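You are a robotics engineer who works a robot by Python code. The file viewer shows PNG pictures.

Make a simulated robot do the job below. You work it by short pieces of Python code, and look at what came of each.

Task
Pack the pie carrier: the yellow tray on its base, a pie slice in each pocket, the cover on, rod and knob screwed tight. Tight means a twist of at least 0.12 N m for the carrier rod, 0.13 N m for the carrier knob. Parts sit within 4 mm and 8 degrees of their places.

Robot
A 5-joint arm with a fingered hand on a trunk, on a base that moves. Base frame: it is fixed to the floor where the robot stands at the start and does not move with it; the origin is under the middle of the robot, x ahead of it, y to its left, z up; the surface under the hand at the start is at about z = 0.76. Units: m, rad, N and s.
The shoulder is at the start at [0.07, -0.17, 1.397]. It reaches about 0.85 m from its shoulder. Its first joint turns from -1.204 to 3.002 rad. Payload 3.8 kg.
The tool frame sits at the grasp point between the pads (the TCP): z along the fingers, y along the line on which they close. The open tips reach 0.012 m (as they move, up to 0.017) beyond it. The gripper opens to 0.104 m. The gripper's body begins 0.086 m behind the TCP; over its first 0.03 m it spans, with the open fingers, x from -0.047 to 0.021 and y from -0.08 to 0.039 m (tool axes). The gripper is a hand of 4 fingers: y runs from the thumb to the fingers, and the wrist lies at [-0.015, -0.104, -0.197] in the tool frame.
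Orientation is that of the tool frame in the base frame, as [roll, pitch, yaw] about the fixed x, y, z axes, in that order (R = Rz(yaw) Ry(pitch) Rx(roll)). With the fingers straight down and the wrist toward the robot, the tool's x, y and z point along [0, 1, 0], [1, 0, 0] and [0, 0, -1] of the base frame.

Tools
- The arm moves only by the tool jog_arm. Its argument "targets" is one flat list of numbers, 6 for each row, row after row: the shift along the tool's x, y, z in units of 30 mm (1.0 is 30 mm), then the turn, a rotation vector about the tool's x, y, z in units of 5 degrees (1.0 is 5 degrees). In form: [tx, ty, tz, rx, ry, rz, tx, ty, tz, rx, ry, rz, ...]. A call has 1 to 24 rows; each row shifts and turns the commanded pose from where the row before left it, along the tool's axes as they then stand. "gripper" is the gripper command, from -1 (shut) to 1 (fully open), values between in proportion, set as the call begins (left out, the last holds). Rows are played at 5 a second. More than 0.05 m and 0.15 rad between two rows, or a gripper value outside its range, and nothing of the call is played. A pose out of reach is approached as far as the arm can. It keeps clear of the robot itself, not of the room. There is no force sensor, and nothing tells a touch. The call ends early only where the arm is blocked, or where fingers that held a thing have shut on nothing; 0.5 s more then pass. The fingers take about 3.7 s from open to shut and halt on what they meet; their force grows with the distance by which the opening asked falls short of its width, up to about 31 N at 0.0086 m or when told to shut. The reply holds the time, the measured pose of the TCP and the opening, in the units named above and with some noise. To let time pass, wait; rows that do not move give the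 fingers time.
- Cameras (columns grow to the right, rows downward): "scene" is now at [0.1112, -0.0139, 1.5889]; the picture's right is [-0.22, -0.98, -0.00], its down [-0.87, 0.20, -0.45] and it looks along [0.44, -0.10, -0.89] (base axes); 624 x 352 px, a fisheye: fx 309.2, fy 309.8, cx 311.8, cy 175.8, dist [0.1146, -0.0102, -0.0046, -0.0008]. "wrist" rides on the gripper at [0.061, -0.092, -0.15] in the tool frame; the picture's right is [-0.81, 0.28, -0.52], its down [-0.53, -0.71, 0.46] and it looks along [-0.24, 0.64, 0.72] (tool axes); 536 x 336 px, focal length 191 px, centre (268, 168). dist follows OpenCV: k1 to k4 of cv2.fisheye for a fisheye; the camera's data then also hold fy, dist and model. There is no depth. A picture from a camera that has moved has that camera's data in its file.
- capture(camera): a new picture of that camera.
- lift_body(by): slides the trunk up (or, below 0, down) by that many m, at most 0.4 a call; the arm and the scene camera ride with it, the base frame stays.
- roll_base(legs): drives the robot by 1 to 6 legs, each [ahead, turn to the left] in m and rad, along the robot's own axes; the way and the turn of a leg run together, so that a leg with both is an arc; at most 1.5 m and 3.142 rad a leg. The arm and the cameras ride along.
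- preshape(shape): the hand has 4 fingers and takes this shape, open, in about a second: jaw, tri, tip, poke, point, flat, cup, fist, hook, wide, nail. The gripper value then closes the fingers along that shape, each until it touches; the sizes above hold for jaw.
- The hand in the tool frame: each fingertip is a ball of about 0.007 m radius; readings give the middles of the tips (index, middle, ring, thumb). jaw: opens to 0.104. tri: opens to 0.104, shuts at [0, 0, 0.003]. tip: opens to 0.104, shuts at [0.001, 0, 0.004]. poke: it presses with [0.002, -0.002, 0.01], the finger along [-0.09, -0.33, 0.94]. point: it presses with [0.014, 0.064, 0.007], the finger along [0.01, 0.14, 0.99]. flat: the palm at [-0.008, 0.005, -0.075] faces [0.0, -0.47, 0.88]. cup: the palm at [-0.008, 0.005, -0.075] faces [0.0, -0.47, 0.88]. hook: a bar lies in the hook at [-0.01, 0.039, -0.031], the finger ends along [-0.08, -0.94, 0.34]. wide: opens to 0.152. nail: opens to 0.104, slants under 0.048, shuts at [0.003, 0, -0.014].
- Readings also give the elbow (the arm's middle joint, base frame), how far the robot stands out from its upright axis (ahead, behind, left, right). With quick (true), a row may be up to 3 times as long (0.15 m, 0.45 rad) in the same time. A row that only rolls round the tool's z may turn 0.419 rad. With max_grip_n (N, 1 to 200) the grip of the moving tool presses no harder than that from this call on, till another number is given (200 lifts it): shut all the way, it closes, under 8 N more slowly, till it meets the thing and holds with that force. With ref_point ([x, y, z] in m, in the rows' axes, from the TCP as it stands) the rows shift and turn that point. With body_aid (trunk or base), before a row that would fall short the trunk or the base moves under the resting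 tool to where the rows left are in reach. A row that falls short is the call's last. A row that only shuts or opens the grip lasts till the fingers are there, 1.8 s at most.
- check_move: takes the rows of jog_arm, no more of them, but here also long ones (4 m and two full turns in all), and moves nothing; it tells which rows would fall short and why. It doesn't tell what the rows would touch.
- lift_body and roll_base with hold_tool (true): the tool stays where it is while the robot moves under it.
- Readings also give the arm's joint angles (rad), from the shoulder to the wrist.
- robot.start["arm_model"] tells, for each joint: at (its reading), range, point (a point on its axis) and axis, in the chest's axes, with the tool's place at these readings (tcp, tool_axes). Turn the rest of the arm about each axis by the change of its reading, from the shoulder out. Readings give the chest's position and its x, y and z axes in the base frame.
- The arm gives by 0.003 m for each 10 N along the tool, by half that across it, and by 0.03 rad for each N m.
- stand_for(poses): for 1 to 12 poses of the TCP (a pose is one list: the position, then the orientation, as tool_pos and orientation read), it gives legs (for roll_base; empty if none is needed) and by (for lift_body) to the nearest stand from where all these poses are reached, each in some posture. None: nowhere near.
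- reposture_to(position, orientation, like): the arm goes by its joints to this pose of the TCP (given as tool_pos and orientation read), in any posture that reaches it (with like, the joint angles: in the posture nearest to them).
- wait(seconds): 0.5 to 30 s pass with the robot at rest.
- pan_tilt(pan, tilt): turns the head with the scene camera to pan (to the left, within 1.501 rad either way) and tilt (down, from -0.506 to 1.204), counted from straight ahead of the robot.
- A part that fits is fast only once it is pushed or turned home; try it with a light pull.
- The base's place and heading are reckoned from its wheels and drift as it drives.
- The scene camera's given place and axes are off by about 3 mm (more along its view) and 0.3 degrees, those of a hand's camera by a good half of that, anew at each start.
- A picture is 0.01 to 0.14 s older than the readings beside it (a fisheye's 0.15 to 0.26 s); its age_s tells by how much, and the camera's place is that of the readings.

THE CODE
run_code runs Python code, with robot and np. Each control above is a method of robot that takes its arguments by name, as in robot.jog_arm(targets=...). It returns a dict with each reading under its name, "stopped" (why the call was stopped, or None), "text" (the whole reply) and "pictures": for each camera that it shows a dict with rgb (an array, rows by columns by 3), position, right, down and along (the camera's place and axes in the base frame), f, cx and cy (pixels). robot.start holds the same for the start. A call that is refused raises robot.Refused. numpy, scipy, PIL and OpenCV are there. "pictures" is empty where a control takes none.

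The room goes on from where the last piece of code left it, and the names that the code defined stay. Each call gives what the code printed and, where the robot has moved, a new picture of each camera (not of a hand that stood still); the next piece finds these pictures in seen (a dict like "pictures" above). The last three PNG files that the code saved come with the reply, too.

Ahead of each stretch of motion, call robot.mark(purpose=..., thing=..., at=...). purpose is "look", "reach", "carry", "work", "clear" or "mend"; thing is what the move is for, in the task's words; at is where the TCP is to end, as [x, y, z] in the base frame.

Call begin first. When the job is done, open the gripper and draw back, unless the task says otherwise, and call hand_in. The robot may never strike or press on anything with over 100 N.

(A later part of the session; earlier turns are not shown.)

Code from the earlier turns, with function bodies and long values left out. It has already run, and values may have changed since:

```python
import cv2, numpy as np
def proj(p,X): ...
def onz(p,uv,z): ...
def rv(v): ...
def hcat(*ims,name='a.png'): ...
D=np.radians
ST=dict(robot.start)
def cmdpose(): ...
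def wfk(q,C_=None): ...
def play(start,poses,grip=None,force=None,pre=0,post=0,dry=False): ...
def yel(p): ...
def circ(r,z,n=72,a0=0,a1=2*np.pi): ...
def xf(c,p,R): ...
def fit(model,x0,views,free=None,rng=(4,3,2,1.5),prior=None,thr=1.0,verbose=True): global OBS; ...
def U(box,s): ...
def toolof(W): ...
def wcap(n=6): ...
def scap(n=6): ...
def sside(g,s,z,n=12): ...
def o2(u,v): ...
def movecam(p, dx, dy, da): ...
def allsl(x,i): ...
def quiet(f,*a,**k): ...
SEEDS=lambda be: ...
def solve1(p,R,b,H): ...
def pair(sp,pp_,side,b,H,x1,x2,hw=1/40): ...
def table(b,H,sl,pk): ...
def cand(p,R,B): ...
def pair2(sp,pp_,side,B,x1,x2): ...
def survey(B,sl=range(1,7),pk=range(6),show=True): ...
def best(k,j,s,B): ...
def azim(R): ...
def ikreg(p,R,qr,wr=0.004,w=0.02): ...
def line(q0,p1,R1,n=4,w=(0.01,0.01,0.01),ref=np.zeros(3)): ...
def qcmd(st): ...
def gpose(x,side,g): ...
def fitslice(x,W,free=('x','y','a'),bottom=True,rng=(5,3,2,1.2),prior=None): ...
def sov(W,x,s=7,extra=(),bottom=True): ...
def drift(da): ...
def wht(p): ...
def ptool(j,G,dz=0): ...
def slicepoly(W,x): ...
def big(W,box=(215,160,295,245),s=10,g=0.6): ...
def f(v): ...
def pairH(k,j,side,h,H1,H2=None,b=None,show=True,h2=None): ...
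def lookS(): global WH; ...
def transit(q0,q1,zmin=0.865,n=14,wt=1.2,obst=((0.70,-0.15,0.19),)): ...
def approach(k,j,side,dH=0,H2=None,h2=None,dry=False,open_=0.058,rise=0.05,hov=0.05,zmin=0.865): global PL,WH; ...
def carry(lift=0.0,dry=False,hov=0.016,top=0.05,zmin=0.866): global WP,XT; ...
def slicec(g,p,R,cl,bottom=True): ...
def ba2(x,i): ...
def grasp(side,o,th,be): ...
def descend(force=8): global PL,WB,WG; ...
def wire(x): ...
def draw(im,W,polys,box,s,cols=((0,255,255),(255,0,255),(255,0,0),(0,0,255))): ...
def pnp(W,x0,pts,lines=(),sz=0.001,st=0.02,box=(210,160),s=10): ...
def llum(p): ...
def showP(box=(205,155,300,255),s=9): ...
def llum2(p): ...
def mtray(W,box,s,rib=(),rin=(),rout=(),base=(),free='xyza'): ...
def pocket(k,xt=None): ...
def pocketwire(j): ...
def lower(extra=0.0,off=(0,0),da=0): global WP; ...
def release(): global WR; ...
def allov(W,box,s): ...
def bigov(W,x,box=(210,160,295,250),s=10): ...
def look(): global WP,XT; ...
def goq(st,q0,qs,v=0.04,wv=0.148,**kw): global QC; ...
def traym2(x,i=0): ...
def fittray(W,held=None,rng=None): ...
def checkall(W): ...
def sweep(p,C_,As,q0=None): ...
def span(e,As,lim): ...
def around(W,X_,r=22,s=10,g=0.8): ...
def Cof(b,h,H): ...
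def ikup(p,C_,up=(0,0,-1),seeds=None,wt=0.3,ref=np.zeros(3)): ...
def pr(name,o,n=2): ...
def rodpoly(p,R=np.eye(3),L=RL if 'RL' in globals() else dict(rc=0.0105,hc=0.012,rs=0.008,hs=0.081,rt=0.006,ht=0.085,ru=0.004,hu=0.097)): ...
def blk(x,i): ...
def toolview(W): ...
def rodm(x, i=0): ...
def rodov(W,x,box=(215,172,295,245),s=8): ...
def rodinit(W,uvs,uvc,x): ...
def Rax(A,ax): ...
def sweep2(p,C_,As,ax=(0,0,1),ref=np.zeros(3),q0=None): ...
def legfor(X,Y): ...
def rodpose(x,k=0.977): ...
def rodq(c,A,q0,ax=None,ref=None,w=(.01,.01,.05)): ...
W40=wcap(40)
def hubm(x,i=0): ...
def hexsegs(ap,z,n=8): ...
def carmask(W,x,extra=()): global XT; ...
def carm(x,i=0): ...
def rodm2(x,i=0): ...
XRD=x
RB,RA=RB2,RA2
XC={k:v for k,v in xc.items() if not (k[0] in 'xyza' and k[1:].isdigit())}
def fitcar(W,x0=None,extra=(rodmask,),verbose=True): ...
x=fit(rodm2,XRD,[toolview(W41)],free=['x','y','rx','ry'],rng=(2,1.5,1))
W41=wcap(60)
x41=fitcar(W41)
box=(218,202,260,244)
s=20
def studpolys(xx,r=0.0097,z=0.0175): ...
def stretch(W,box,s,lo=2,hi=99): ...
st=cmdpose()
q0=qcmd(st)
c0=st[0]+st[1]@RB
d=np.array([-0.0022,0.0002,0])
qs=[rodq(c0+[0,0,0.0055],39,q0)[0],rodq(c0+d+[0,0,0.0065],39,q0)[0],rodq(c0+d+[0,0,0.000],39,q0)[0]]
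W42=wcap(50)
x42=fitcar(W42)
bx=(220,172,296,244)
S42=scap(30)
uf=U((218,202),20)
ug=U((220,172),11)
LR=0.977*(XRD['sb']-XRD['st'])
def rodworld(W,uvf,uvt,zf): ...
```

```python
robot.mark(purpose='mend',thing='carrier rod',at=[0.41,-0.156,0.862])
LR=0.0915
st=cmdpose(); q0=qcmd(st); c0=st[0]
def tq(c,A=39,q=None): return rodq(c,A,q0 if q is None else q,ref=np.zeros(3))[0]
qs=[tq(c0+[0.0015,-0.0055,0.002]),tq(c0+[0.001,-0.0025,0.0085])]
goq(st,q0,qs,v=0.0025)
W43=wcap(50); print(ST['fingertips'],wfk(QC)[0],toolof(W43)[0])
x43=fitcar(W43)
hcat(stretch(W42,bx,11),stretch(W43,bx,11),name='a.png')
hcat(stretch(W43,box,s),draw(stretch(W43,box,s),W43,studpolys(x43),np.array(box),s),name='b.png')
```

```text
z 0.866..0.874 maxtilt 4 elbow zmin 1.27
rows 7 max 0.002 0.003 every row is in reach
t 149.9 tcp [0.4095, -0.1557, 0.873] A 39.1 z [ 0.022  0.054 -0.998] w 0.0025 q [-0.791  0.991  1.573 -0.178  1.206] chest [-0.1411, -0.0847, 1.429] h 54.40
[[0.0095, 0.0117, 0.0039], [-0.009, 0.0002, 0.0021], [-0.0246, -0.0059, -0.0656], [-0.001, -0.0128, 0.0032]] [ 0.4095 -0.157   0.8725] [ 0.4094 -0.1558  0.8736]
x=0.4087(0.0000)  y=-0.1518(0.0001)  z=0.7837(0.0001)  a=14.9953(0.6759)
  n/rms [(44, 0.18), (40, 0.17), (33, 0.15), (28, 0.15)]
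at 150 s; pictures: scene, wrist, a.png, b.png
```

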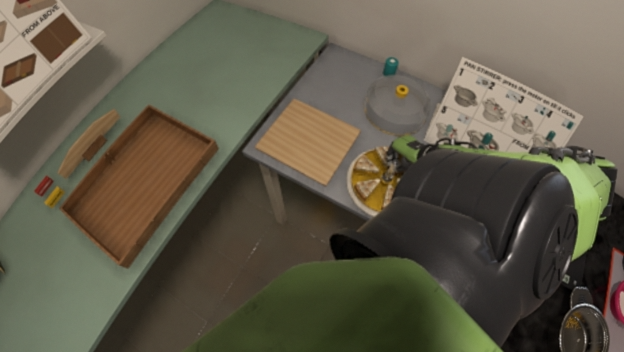

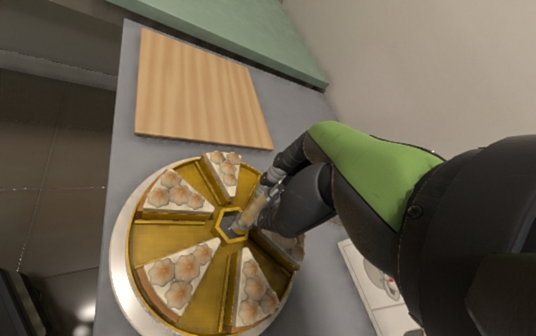

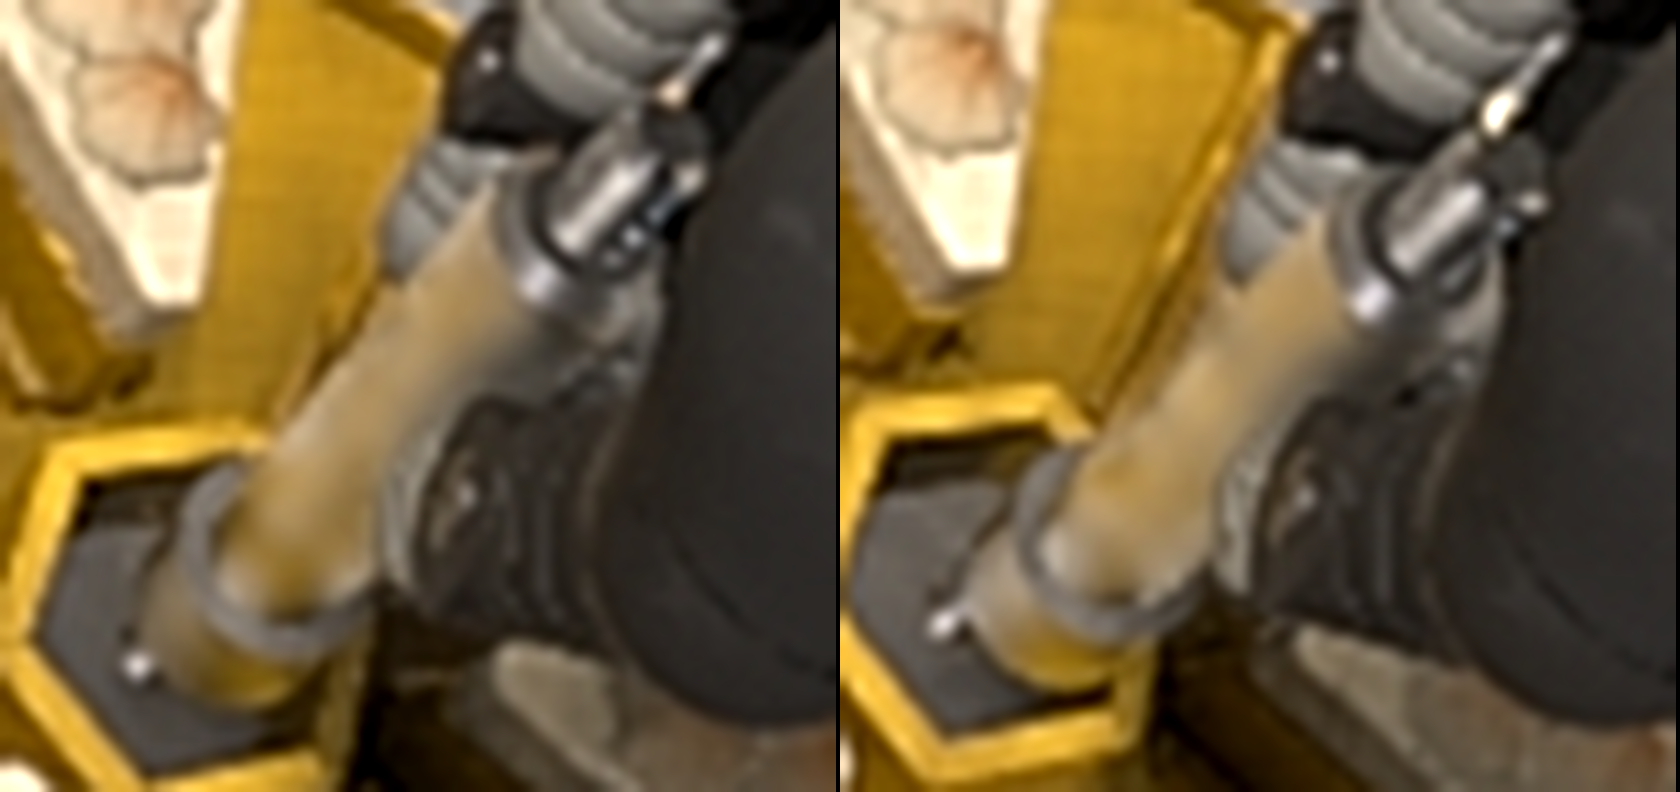

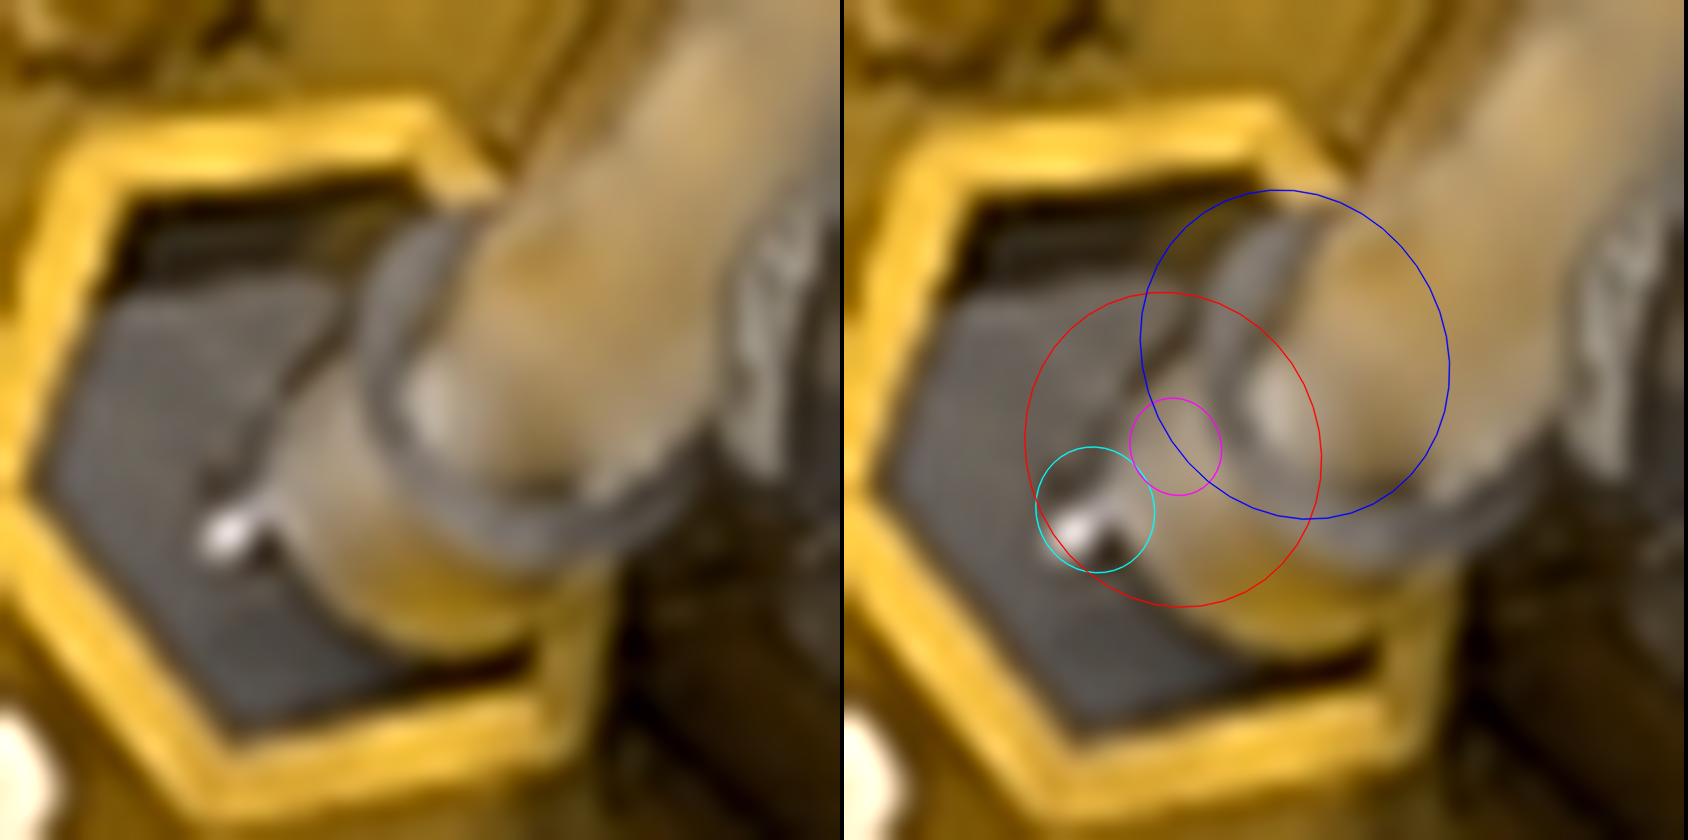

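```python
def rodm3(x,i=0):
    R=rv(np.array([D(x['rx']),D(x['ry']),0])); p=np.array([x['x'],x['y'],x['z']])
    return [(*xf(circ(x['rt'],x['st'],24,D(-56-100),D(-56+100)),p,R),'valley',llum),(*xf(circ(x['rg'],x['sg'],30,D(-56-100),D(-56+80)),p,R),'valley',yel),(*xf(circ(x['rc'],x['sb'],30,D(-56-80),D(-56+80)),p,R),'out',yel)]
xa=fit(rodm3,dict(XRD,rg=0.0097,sg=0.056),[toolview(W40)],free=['x','y','rx','ry','rg','sg'],rng=(2,1.5,1))
def report(W,x,xcar):
    ft,at=rodpose(x,1.0); tp,tR=toolof(W); f=tp+tR@ft; stud=np.array([xcar['x'],xcar['y']-0.0005,xcar['z']+0.0175])
    print('  z %.4f foot-stud mm'%x['z'],np.round((f-stud)*1000,1),'lean',np.round(np.degrees(-(tR@at)[:2]),1),'foot',ft,'axis',at,'pinch',(ft-at*(ft[2]-0.004)/at[2])[:2]); return f-stud
report(W40,xa,XC); RES={}
for nm,W,xcar,rx,ry in (('41',W41,x41,4.4,-3.9),('42',W42,x42,5.5,-6.3),('43',W43,x43,4.5,-5.2)):
    print(nm)
    for z in (-0.002,-0.004,-0.006):
        xx=fit(rodm3,dict(xa,z=z,rx=rx,ry=ry,x=0.0022-(z+0.004)*0.33,y=0.0012+(z+0.004)*0.55),[toolview(W)],free=['x','y','rx','ry'],rng=(3,2,1.5,1),verbose=False); report(W,xx,xcar); RES[nm,z]=xx
hcat(*[rodov(W,RES[n,-0.004],(215,178,292,250),7) for n,W in (('41',W41),('42',W42),('43',W43))],name='a.png')
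```

```text
x=0.0025(0.0001)  y=0.0012(0.0001)  rx=1.6748(0.1065)  ry=-2.0336(0.0949)  rg=0.0108(0.0002)  sg=0.0505(0.0005)
  n/rms [(22, 0.15), (27, 0.44), (26, 0.22)]
  z 0.0003 foot-stud mm [ 0.3 -0.9  0.1] lean [-0.3 -1.1] foot [-0.0002 -0.001   0.0742] axis [-0.0355 -0.0292  0.9989] pinch [0.0023 0.0011]
41
  z -0.0020 foot-stud mm [ 2.6  0.9 -3. ] lean [-1.   1.4] foot [-0.0023 -0.0031  0.0717] axis [-0.0618 -0.0718  0.9955] pinch [0.0019 0.0018]
  z -0.0040 foot-stud mm [ 1.8  0.8 -1.1] lean [-1.6  1.2] foot [-0.0018 -0.0036  0.0697] axis [-0.0656 -0.0626  0.9959] pinch [0.0025 0.0005]
  z -0.0060 foot-stud mm [1.  0.7 0.9] lean [-2.   1.1] foot [-0.0014 -0.0042  0.0677] axis [-0.0694 -0.0549  0.9961] pinch [ 0.0031 -0.0007]
42
  z -0.0020 foot-stud mm [ 3.5 -0.4 -3.2] lean [-2.7  4.1] foot [-0.0061 -0.0032  0.0713] axis [-0.1129 -0.0773  0.9906] pinch [0.0016 0.002 ]
  z -0.0040 foot-stud mm [ 2.5 -0.5 -1.2] lean [-3.1  3.9] foot [-0.0055 -0.0039  0.0693] axis [-0.1156 -0.0695  0.9909] pinch [0.0021 0.0007]
  z -0.0060 foot-stud mm [ 1.7 -0.6  0.7] lean [-3.6  3.8] foot [-0.005  -0.0045  0.0673] axis [-0.1187 -0.0617  0.991 ] pinch [ 0.0026 -0.0006]
43
  z -0.0020 foot-stud mm [ 2.8 -4.9  0.7] lean [-2.2  3. ] foot [-0.0044 -0.0028  0.0716] axis [-0.0922 -0.0526  0.9943] pinch [0.0019 0.0008]
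  z -0.0040 foot-stud mm [ 1.9 -5.1  2.7] lean [-2.6  2.9] foot [-0.0039 -0.0035  0.0696] axis [-0.0957 -0.0455  0.9944] pinch [ 0.0024 -0.0005]
  z -0.0060 foot-stud mm [ 0.9 -5.   4.6] lean [-3.   2.6] foot [-0.0031 -0.0041  0.0676] axis [-0.0955 -0.0379  0.9947] pinch [ 0.003  -0.0017]
at 150 s; pictures: a.png
```

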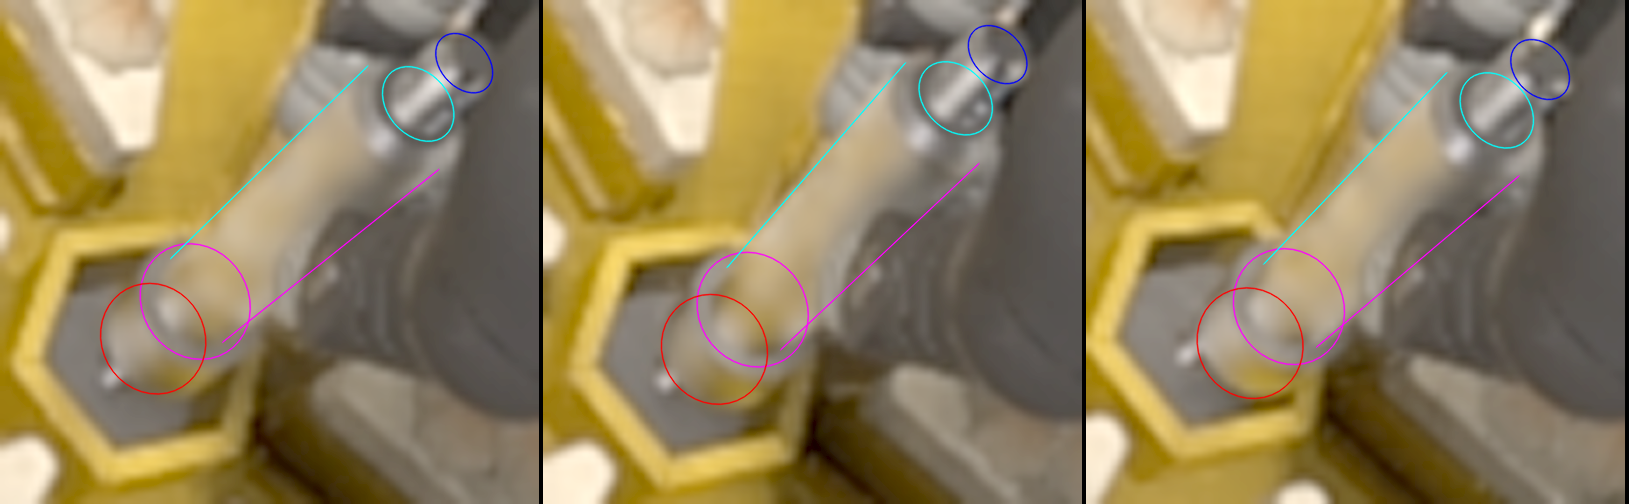

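```python
XRD=fit(rodm3,dict(RES['43',-0.004],z=-0.003),[toolview(W43)],free=['x','y','rx','ry'],rng=(2,1.5,1)); e=report(W43,XRD,x43); RB,RA=rodpose(XRD,1.0)
st=cmdpose(); q0=qcmd(st); c0=st[0]+st[1]@RB
for A in (35,39,41,43,45): print(A,np.degrees(rodq(c0,A,q0)[2]))
A0=min(np.arange(35,48,0.5),key=lambda A:np.linalg.norm(rodq(c0,A,q0)[2])); print(A0)
qs=[rodq(c0+[-e[0],-e[1],0.0003],A0,q0)[0]]
goq(st,q0,qs,v=0.003,wv=0.025)
W44=wcap(50); print(ST['fingertips'],wfk(QC)[0],toolof(W44)[0])
x44=fitcar(W44); xx=fit(rodm3,XRD,[toolview(W44)],free=['x','y','rx','ry'],rng=(2,1.5,1)); e=report(W44,xx,x44)
hcat(stretch(W44,box,s),draw(stretch(W44,box,s),W44,studpolys(x44,z=0.0175+e[2]),np.array(box),s),name='b.png')
```

```text
x=0.0028(0.0001)  y=0.0005(0.0001)  rx=2.8210(0.1022)  ry=-5.2834(0.1305)
  n/rms [(24, 0.22), (25, 0.44), (18, 0.51)]
  z -0.0030 foot-stud mm [ 2.2 -4.9  1.7] lean [-2.3  2.9] foot [-0.004  -0.0031  0.0706] axis [-0.092  -0.0491  0.9945] pinch [0.0022 0.0002]
35 [-0.1403  0.284   0.0029]
39 [ 0.2931 -0.6177 -0.0075]
41 [ 0.5269 -1.1418 -0.0151]
43 [ 0.7673 -1.7185 -0.0246]
45 [ 1.0108 -2.3501 -0.0362]
36.5
  z 0.873..0.874 maxtilt 6 elbow zmin 1.28
rows 5 max 0.001 0.019 every row is in reach
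t 151.2 tcp [0.4087, -0.1552, 0.8724] A 36.2 z [-0.016  0.105 -0.994] w 0.0026 q [-0.796  0.995  1.553 -0.134  1.29 ] chest [-0.141, -0.0848, 1.429] h 54.41
[[0.0095, 0.0117, 0.0039], [-0.009, 0.0002, 0.0021], [-0.0246, -0.0059, -0.0656], [-0.001, -0.0128, 0.0032]] [ 0.4092 -0.1551  0.874 ] [ 0.4077 -0.1553  0.8723]
x=0.4081(0.0000)  y=-0.1519(0.0001)  z=0.7817(0.0001)  a=14.1441(0.8374)
  n/rms [(40, 0.11), (39, 0.15), (25, 0.21), (17, 0.14)]
x=0.0026(0.0001)  y=0.0012(0.0001)  rx=1.9360(0.1094)  ry=-5.4647(0.1117)
  n/rms [(24, 0.25), (20, 0.46), (30, 0.44)]
  z -0.0030 foot-stud mm [0.  0.3 2.4] lean [-0.7 -0.5] foot [-0.0044 -0.0013  0.0706] axis [-0.0952 -0.0337  0.9949] pinch [0.0019 0.0009]
at 151 s; pictures: scene, wrist, b.png
```

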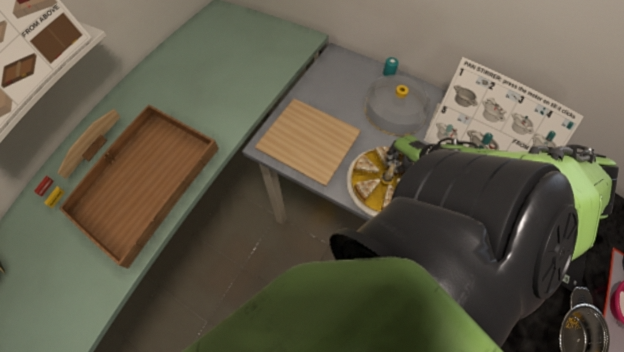

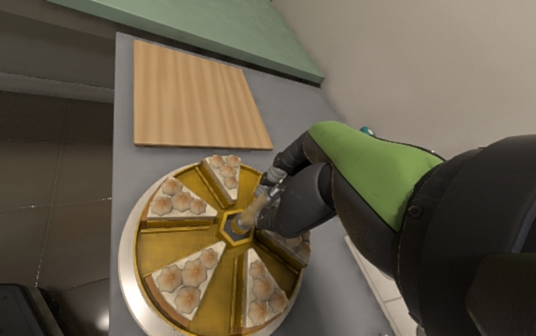

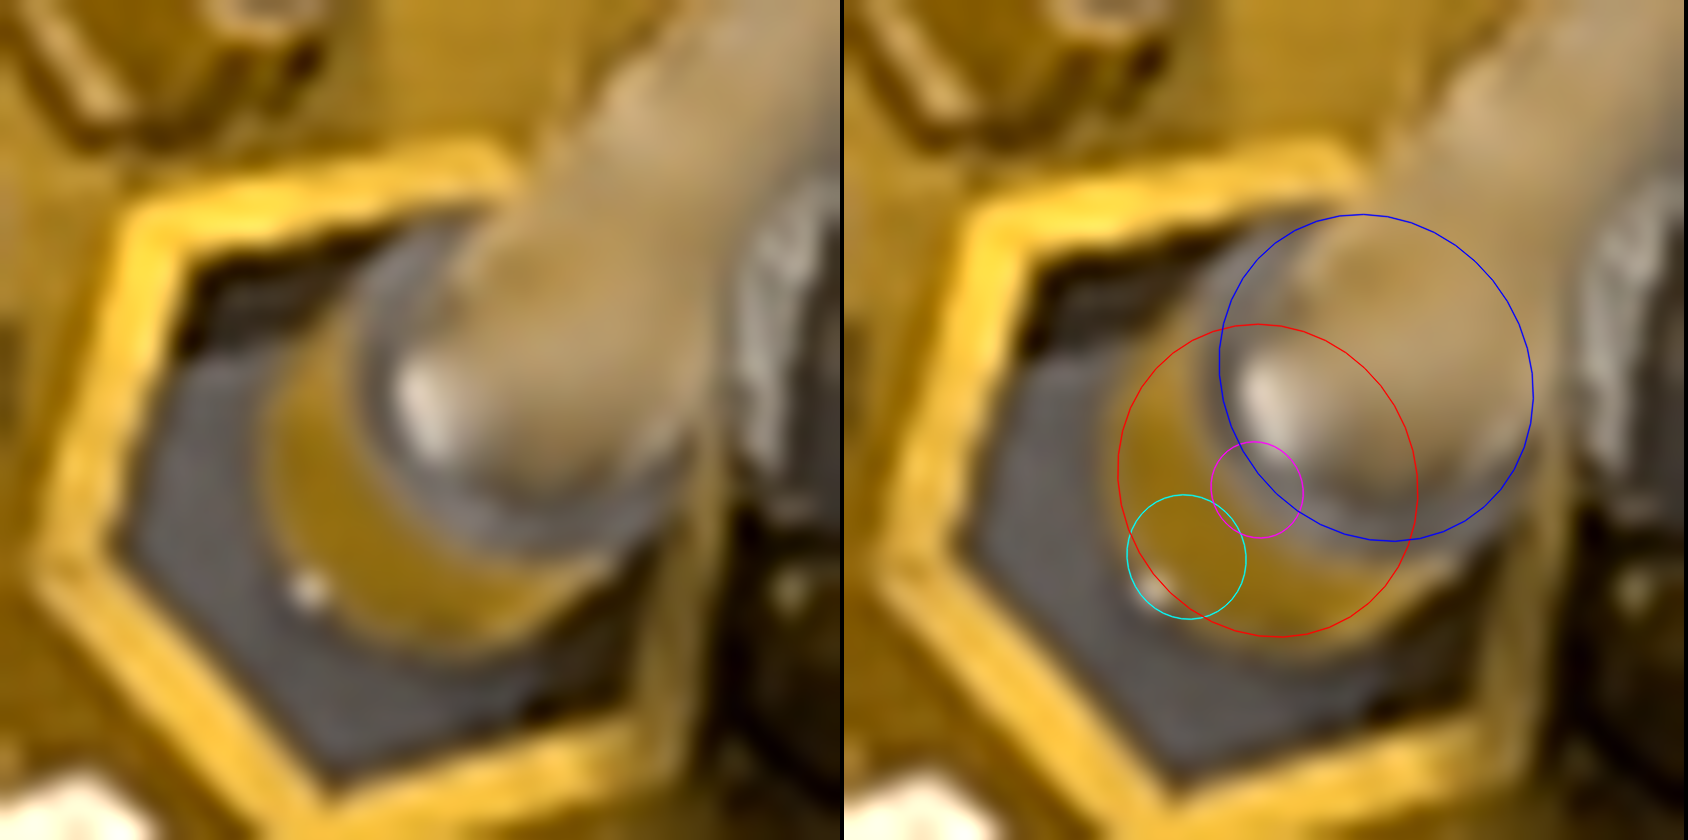

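```python
robot.mark(purpose='carry',thing='carrier rod',at=[0.409,-0.155,0.862])
XRD=xx
st=cmdpose(); q0=qcmd(st); c0=st[0]+st[1]@RB
qs=[rodq(c0+[0,0,-0.007],A0,q0)[0]]
goq(st,q0,qs,v=0.0025)
W45=wcap(50); print(ST['fingertips'],wfk(QC)[0],toolof(W45)[0])
x45=fitcar(W45); xx=fit(rodm3,XRD,[toolview(W45)],free=['x','y','rx','ry'],rng=(2,1.5,1)); e=report(W45,xx,x45)
hcat(stretch(W44,bx,11),stretch(W45,bx,11),name='a.png')
hcat(stretch(W45,box,s),draw(stretch(W45,box,s),W45,studpolys(x45,r=0.0109,z=0.0175+e[2]),np.array(box),s),name='b.png')
```

```text
z 0.867..0.873 maxtilt 6 elbow zmin 1.27
rows 5 max 0.002 0.004 every row is in reach
t 152.5 tcp [0.4077, -0.1544, 0.866] A 36.3 z [-0.003  0.109 -0.994] w 0.0026 q [-0.773  0.958  1.532 -0.126  1.248] chest [-0.1411, -0.0848, 1.429] h 54.41
[[0.0095, 0.0117, 0.0039], [-0.009, 0.0002, 0.0021], [-0.0246, -0.0059, -0.0656], [-0.001, -0.0128, 0.0032]] [ 0.4082 -0.1556  0.8669] [ 0.4076 -0.1553  0.8663]
x=0.4092(0.0000)  y=-0.1522(0.0001)  z=0.7824(0.0001)  a=14.4720(0.8514)
  n/rms [(42, 0.17), (36, 0.2), (22, 0.15), (20, 0.16)]
x=0.0028(0.0001)  y=0.0010(0.0001)  rx=2.4420(0.0968)  ry=-5.1561(0.1045)
  n/rms [(24, 0.27), (29, 0.47), (28, 0.22)]
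  z -0.0030 foot-stud mm [-1.4  0.8 -4.3] lean [-0.9 -0.6] foot [-0.0038 -0.0021  0.0706] axis [-0.0898 -0.0426  0.995 ] pinch [0.0022 0.0007]
at 153 s; pictures: scene, wrist, a.png, b.png
```

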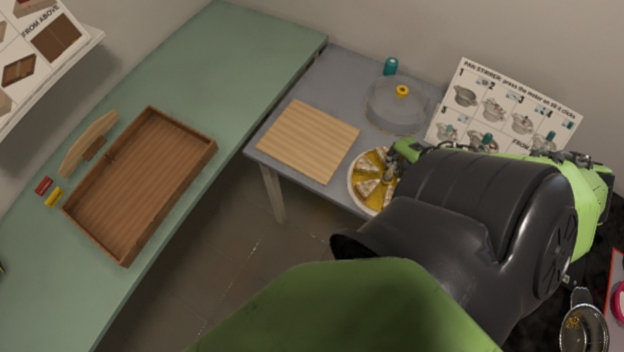

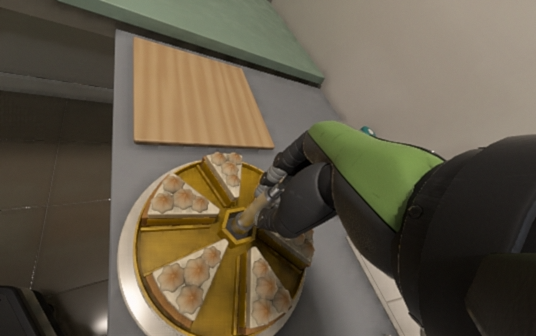

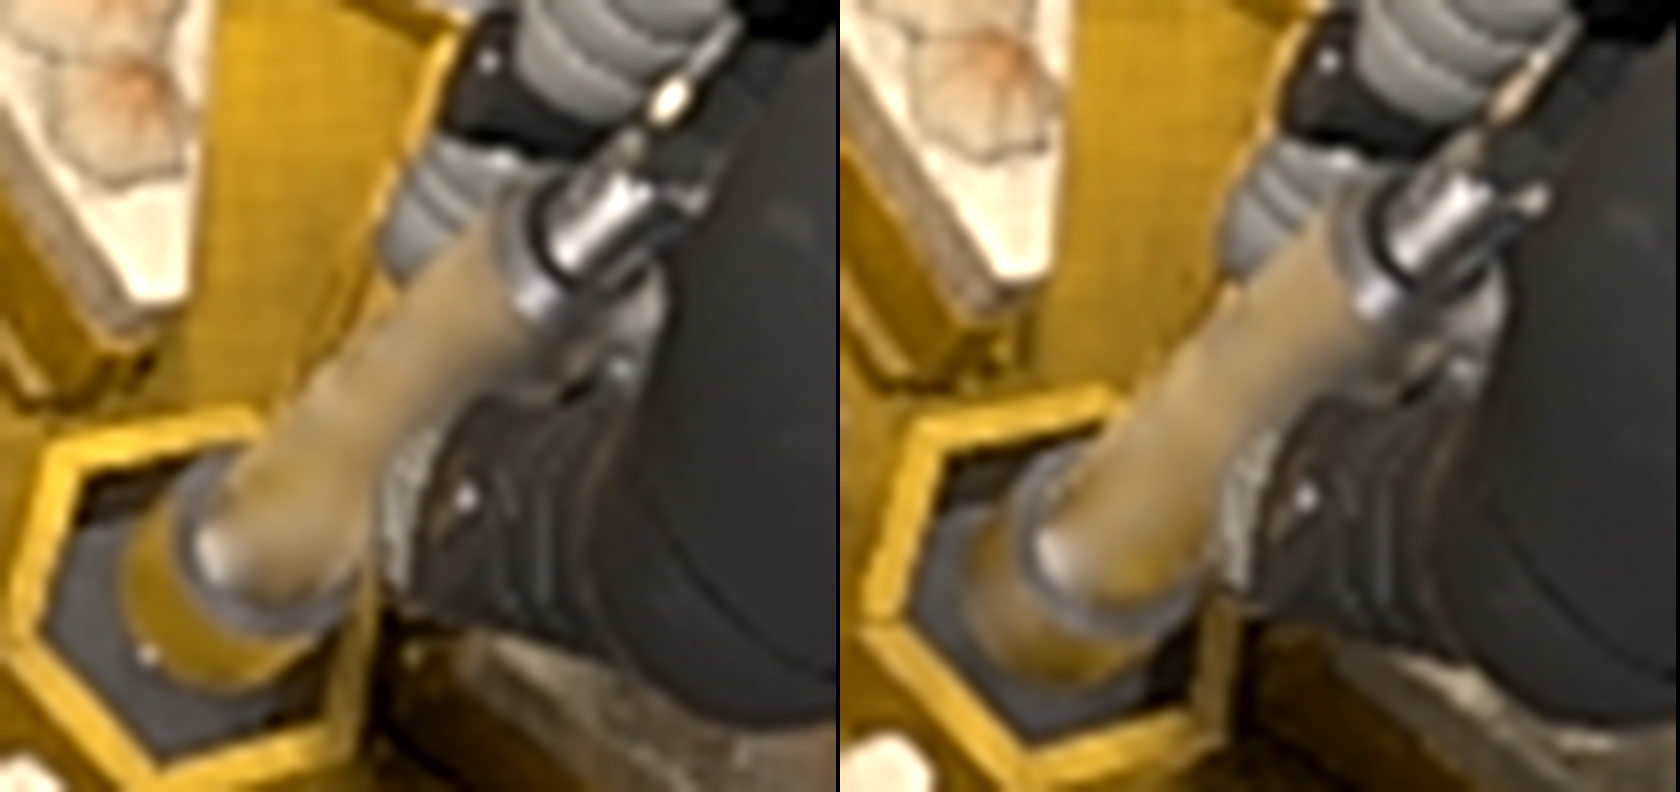

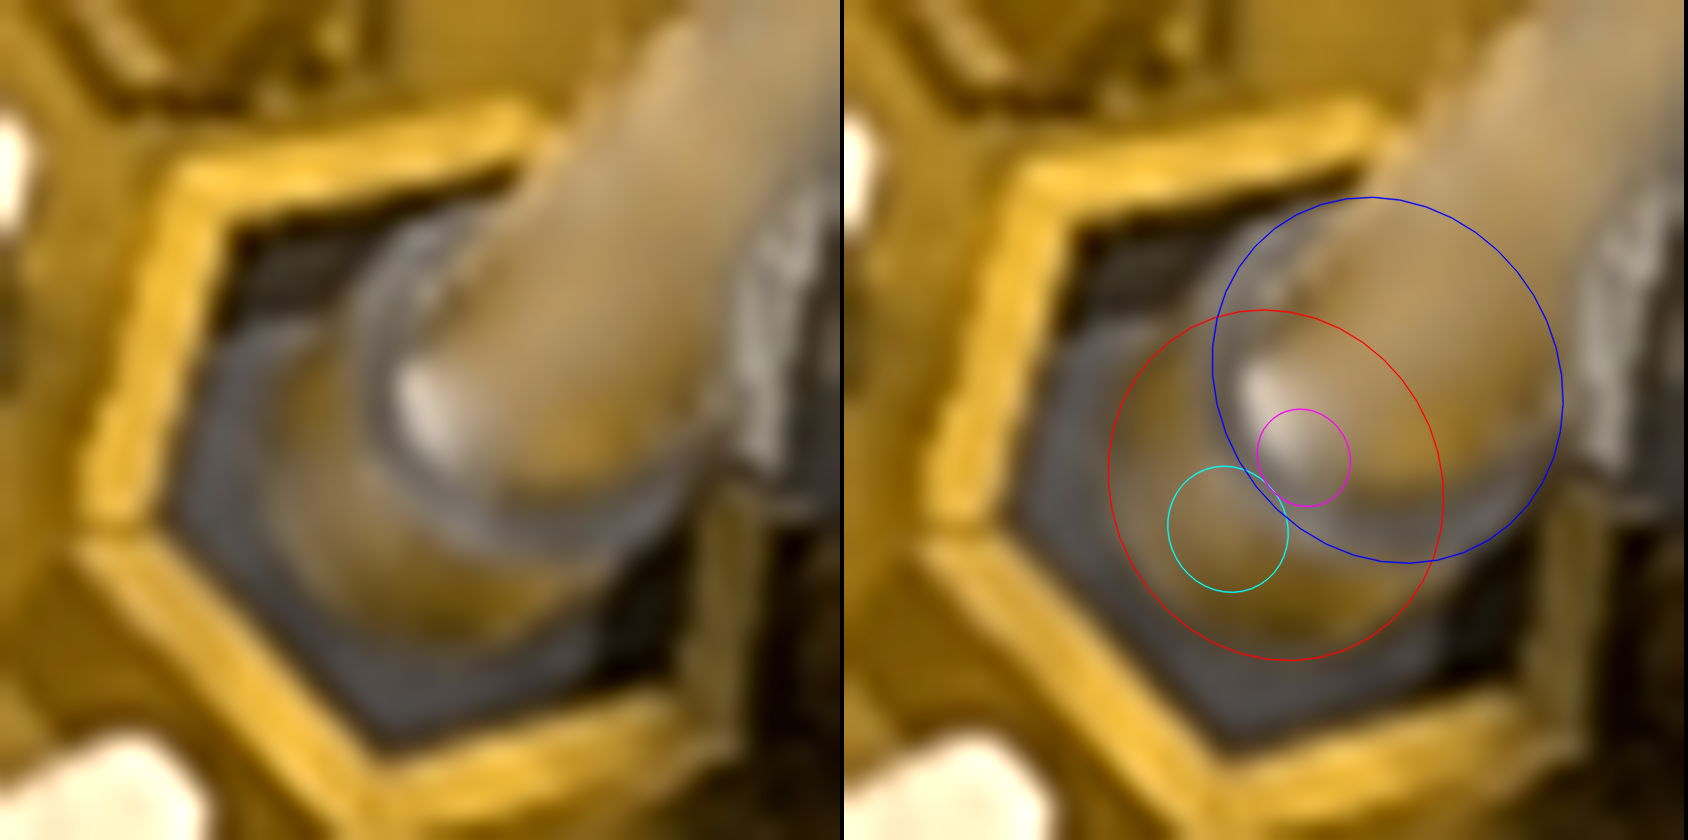

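```python
XRD=xx
st=cmdpose(); q0=qcmd(st); c0=st[0]+st[1]@RB
qs=[rodq(c0+[0.0003,0,-0.006],A0,q0)[0]]
goq(st,q0,qs,v=0.0025)
W46=wcap(50); print(ST['fingertips'],wfk(QC)[0],toolof(W46)[0])
x46=fitcar(W46); xx=fit(rodm3,XRD,[toolview(W46)],free=['x','y','rx','ry'],rng=(2,1.5,1)); e=report(W46,xx,x46)
hcat(stretch(W45,bx,11),stretch(W46,bx,11),name='a.png')
hcat(stretch(W46,box,s),draw(stretch(W46,box,s),W46,studpolys(x46,r=0.0109,z=0.0175+e[2]),np.array(box),s),name='b.png')
```

```text
z 0.861..0.866 maxtilt 7 elbow zmin 1.26
rows 4 max 0.002 0.004 every row is in reach
t 153.5 tcp [0.4084, -0.1556, 0.861] A 36.2 z [ 0.007  0.113 -0.994] w 0.0026 q [-0.756  0.934  1.51  -0.112  1.218] chest [-0.1411, -0.0848, 1.429] h 54.41
[[0.0095, 0.0117, 0.0039], [-0.009, 0.0002, 0.0021], [-0.0246, -0.0059, -0.0656], [-0.001, -0.0128, 0.0032]] [ 0.408 -0.156  0.861] [ 0.4082 -0.1564  0.8603]
x=0.4092(0.0000)  y=-0.1523(0.0001)  z=0.7818(0.0001)  a=14.3616(0.7966)
  n/rms [(36, 0.15), (37, 0.16), (26, 0.15), (15, 0.25)]
x=0.0027(0.0001)  y=0.0012(0.0001)  rx=2.1078(0.1268)  ry=-4.8994(0.1108)
  n/rms [(24, 0.22), (24, 0.47), (27, 0.58)]
  z -0.0030 foot-stud mm [ 0.5  0.5 -9.7] lean [-1.6 -1.2] foot [-0.0036 -0.0015  0.0707] axis [-0.0854 -0.0367  0.9957] pinch [0.0021 0.001 ]
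at 154 s; pictures: scene, wrist, a.png, b.png
```

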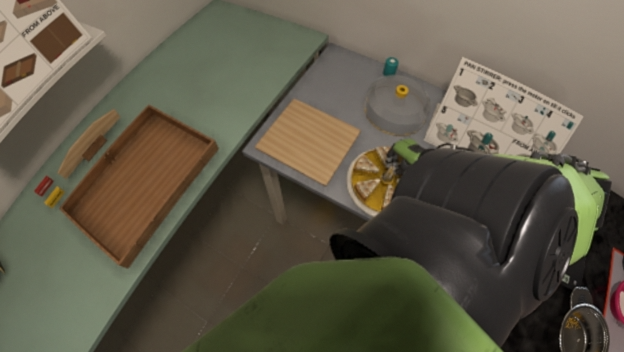

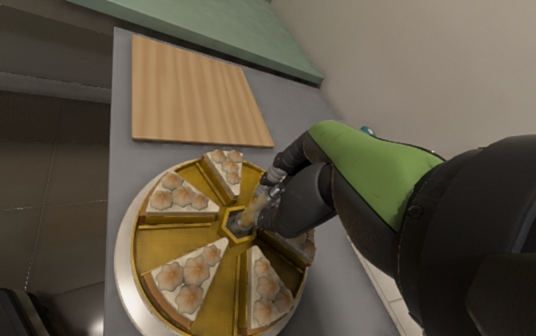

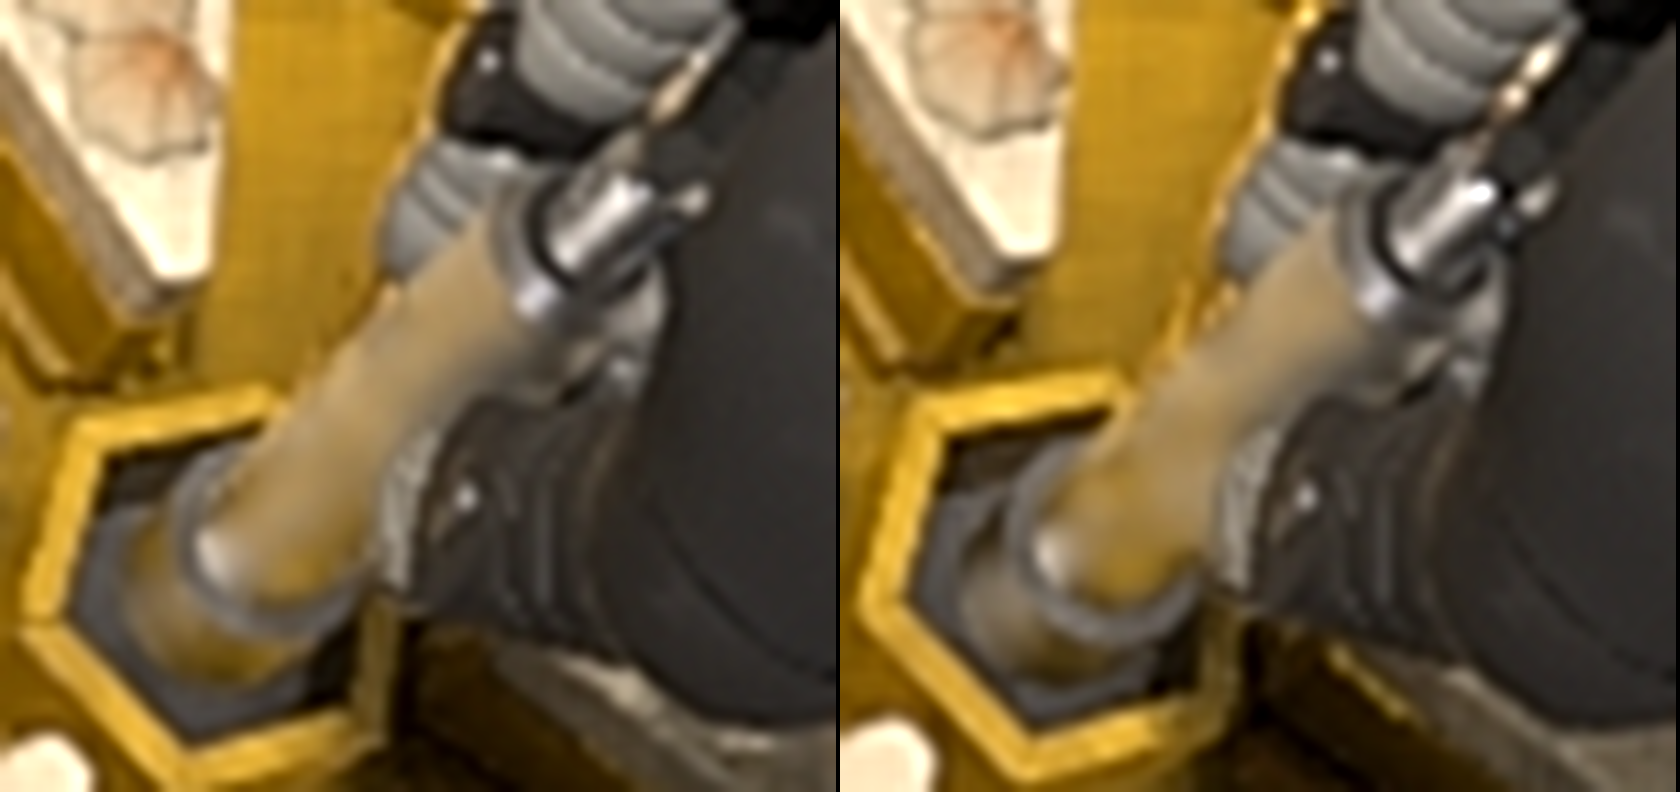

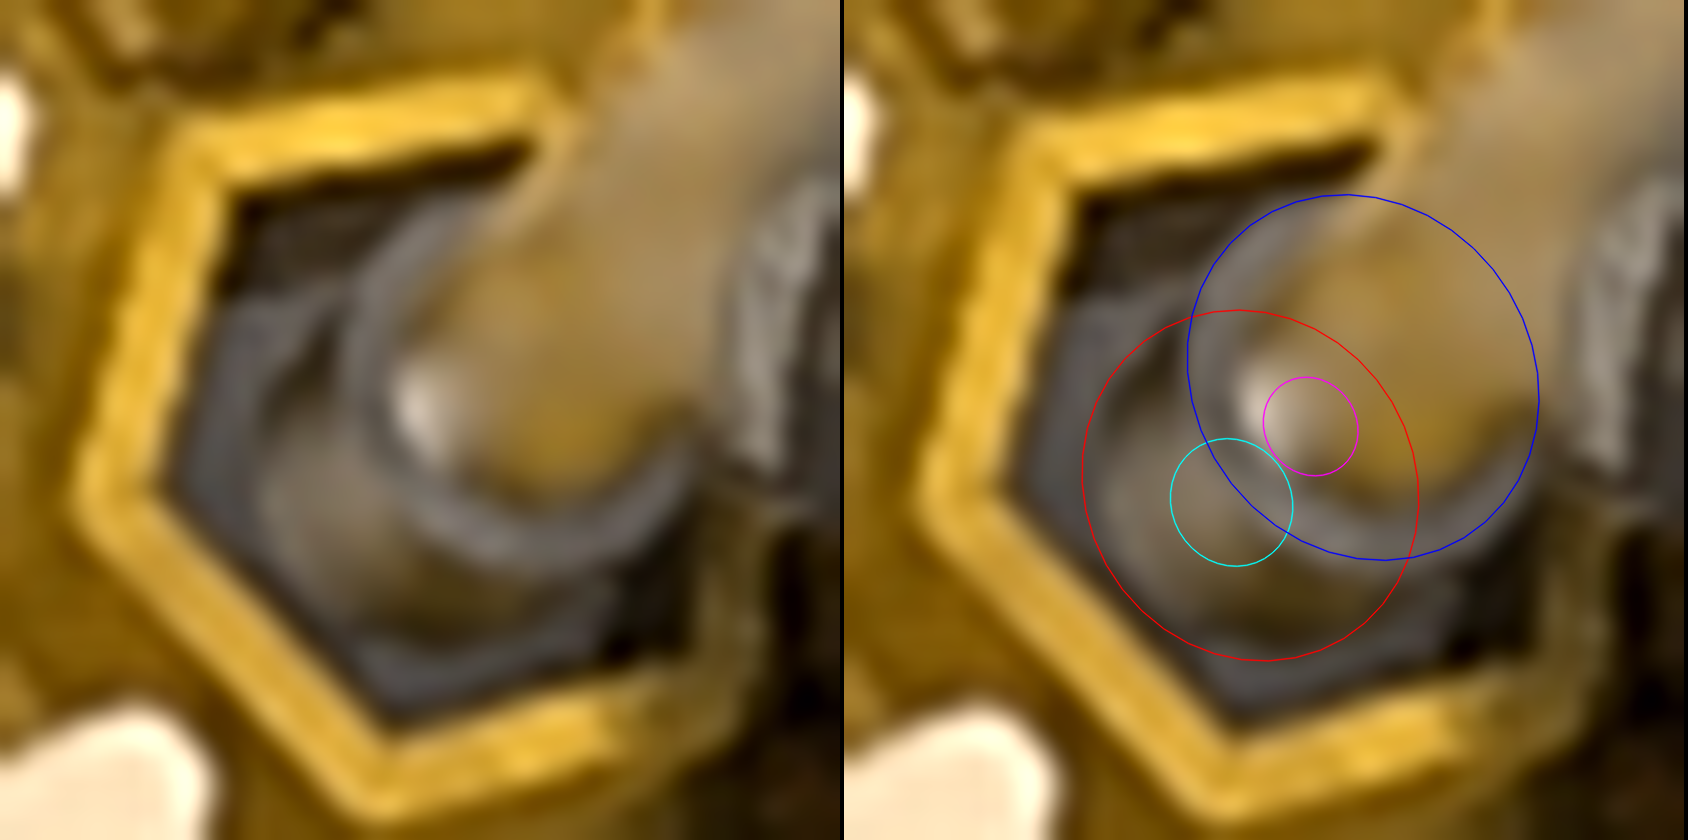

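```python
robot.mark(purpose='work',thing='carrier rod',at=[0.409,-0.153,0.857])
XRD=xx; RB,RA=rodpose(XRD,1.0); PIN=np.array([0.0022,0.0007,0.004])
st=cmdpose(); q0=qcmd(st); c0=st[0]+st[1]@PIN; print(c0)
cA=c0+[0.0015,0.0003,-0.004]
qs=[rodq(cA,A0,q0,ax=RA,ref=PIN)[0]]; q=qs[0]
for A in np.linspace(A0,-20,12)[1:]:
    u_=min((A0-A)/35,1); ax=(1-u_)*RA+u_*np.array([0,0,1.])
    q,ep,er=rodq(cA+[0,0,-0.0005*u_],A,q,ax=ax,ref=PIN); qs.append(q); print(round(A),np.round(np.degrees(-wfk(q)[1][2,:2]),1),end='; ')
P=[wfk(q0+(qs[0]-q0)*u_) for u_ in (0.5,1)]+[wfk(q) for q in qs[1:]]
play(st,P); QC=qs[-1]
W47=wcap(50); print(ST['fingertips'],wfk(QC)[0],toolof(W47)[0])
x47=fitcar(W47)
hcat(stretch(W46,(210,172,296,250),10),stretch(W47,(210,172,296,250),10),name='a.png')
```

```text
[ 0.4073 -0.1533  0.8573]
31 [-3.9 -3.1]; 26 [-3.4 -1.9]; 21 [-2.8 -0.9]; 16 [-2.  -0.2]; 11 [-1.3  0.2]; 6 [-0.6  0.6]; 1 [-0.   0.8]; -5 [0. 1.]; -10 [0.  1.1]; -15 [0.  1.2]; -20 [0.1 1.2]; rows 13 max 0.002 0.094 every row is in reach
t 156.5 tcp [0.4052, -0.1533, 0.8591] A -19.9 z [-0.02   0.009 -1.   ] w 0.0041 q [-0.524  0.735  1.698 -1.122  1.693] chest [-0.1403, -0.0848, 1.4276] h 54.40
[[0.0091, 0.0106, 0.0041], [-0.009, 0.0, 0.0015], [-0.0246, -0.0059, -0.0656], [-0.001, -0.0128, 0.0032]] [ 0.4088 -0.1549  0.8559] [ 0.4042 -0.155   0.859 ]
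x=0.4050(0.0000)  y=-0.1528(0.0000)  z=0.7832(0.0001)  a=15.0556(0.7928)
  n/rms [(44, 0.17), (49, 0.17), (31, 0.19), (18, 0.29)]
at 156 s; pictures: scene, wrist, a.png
```

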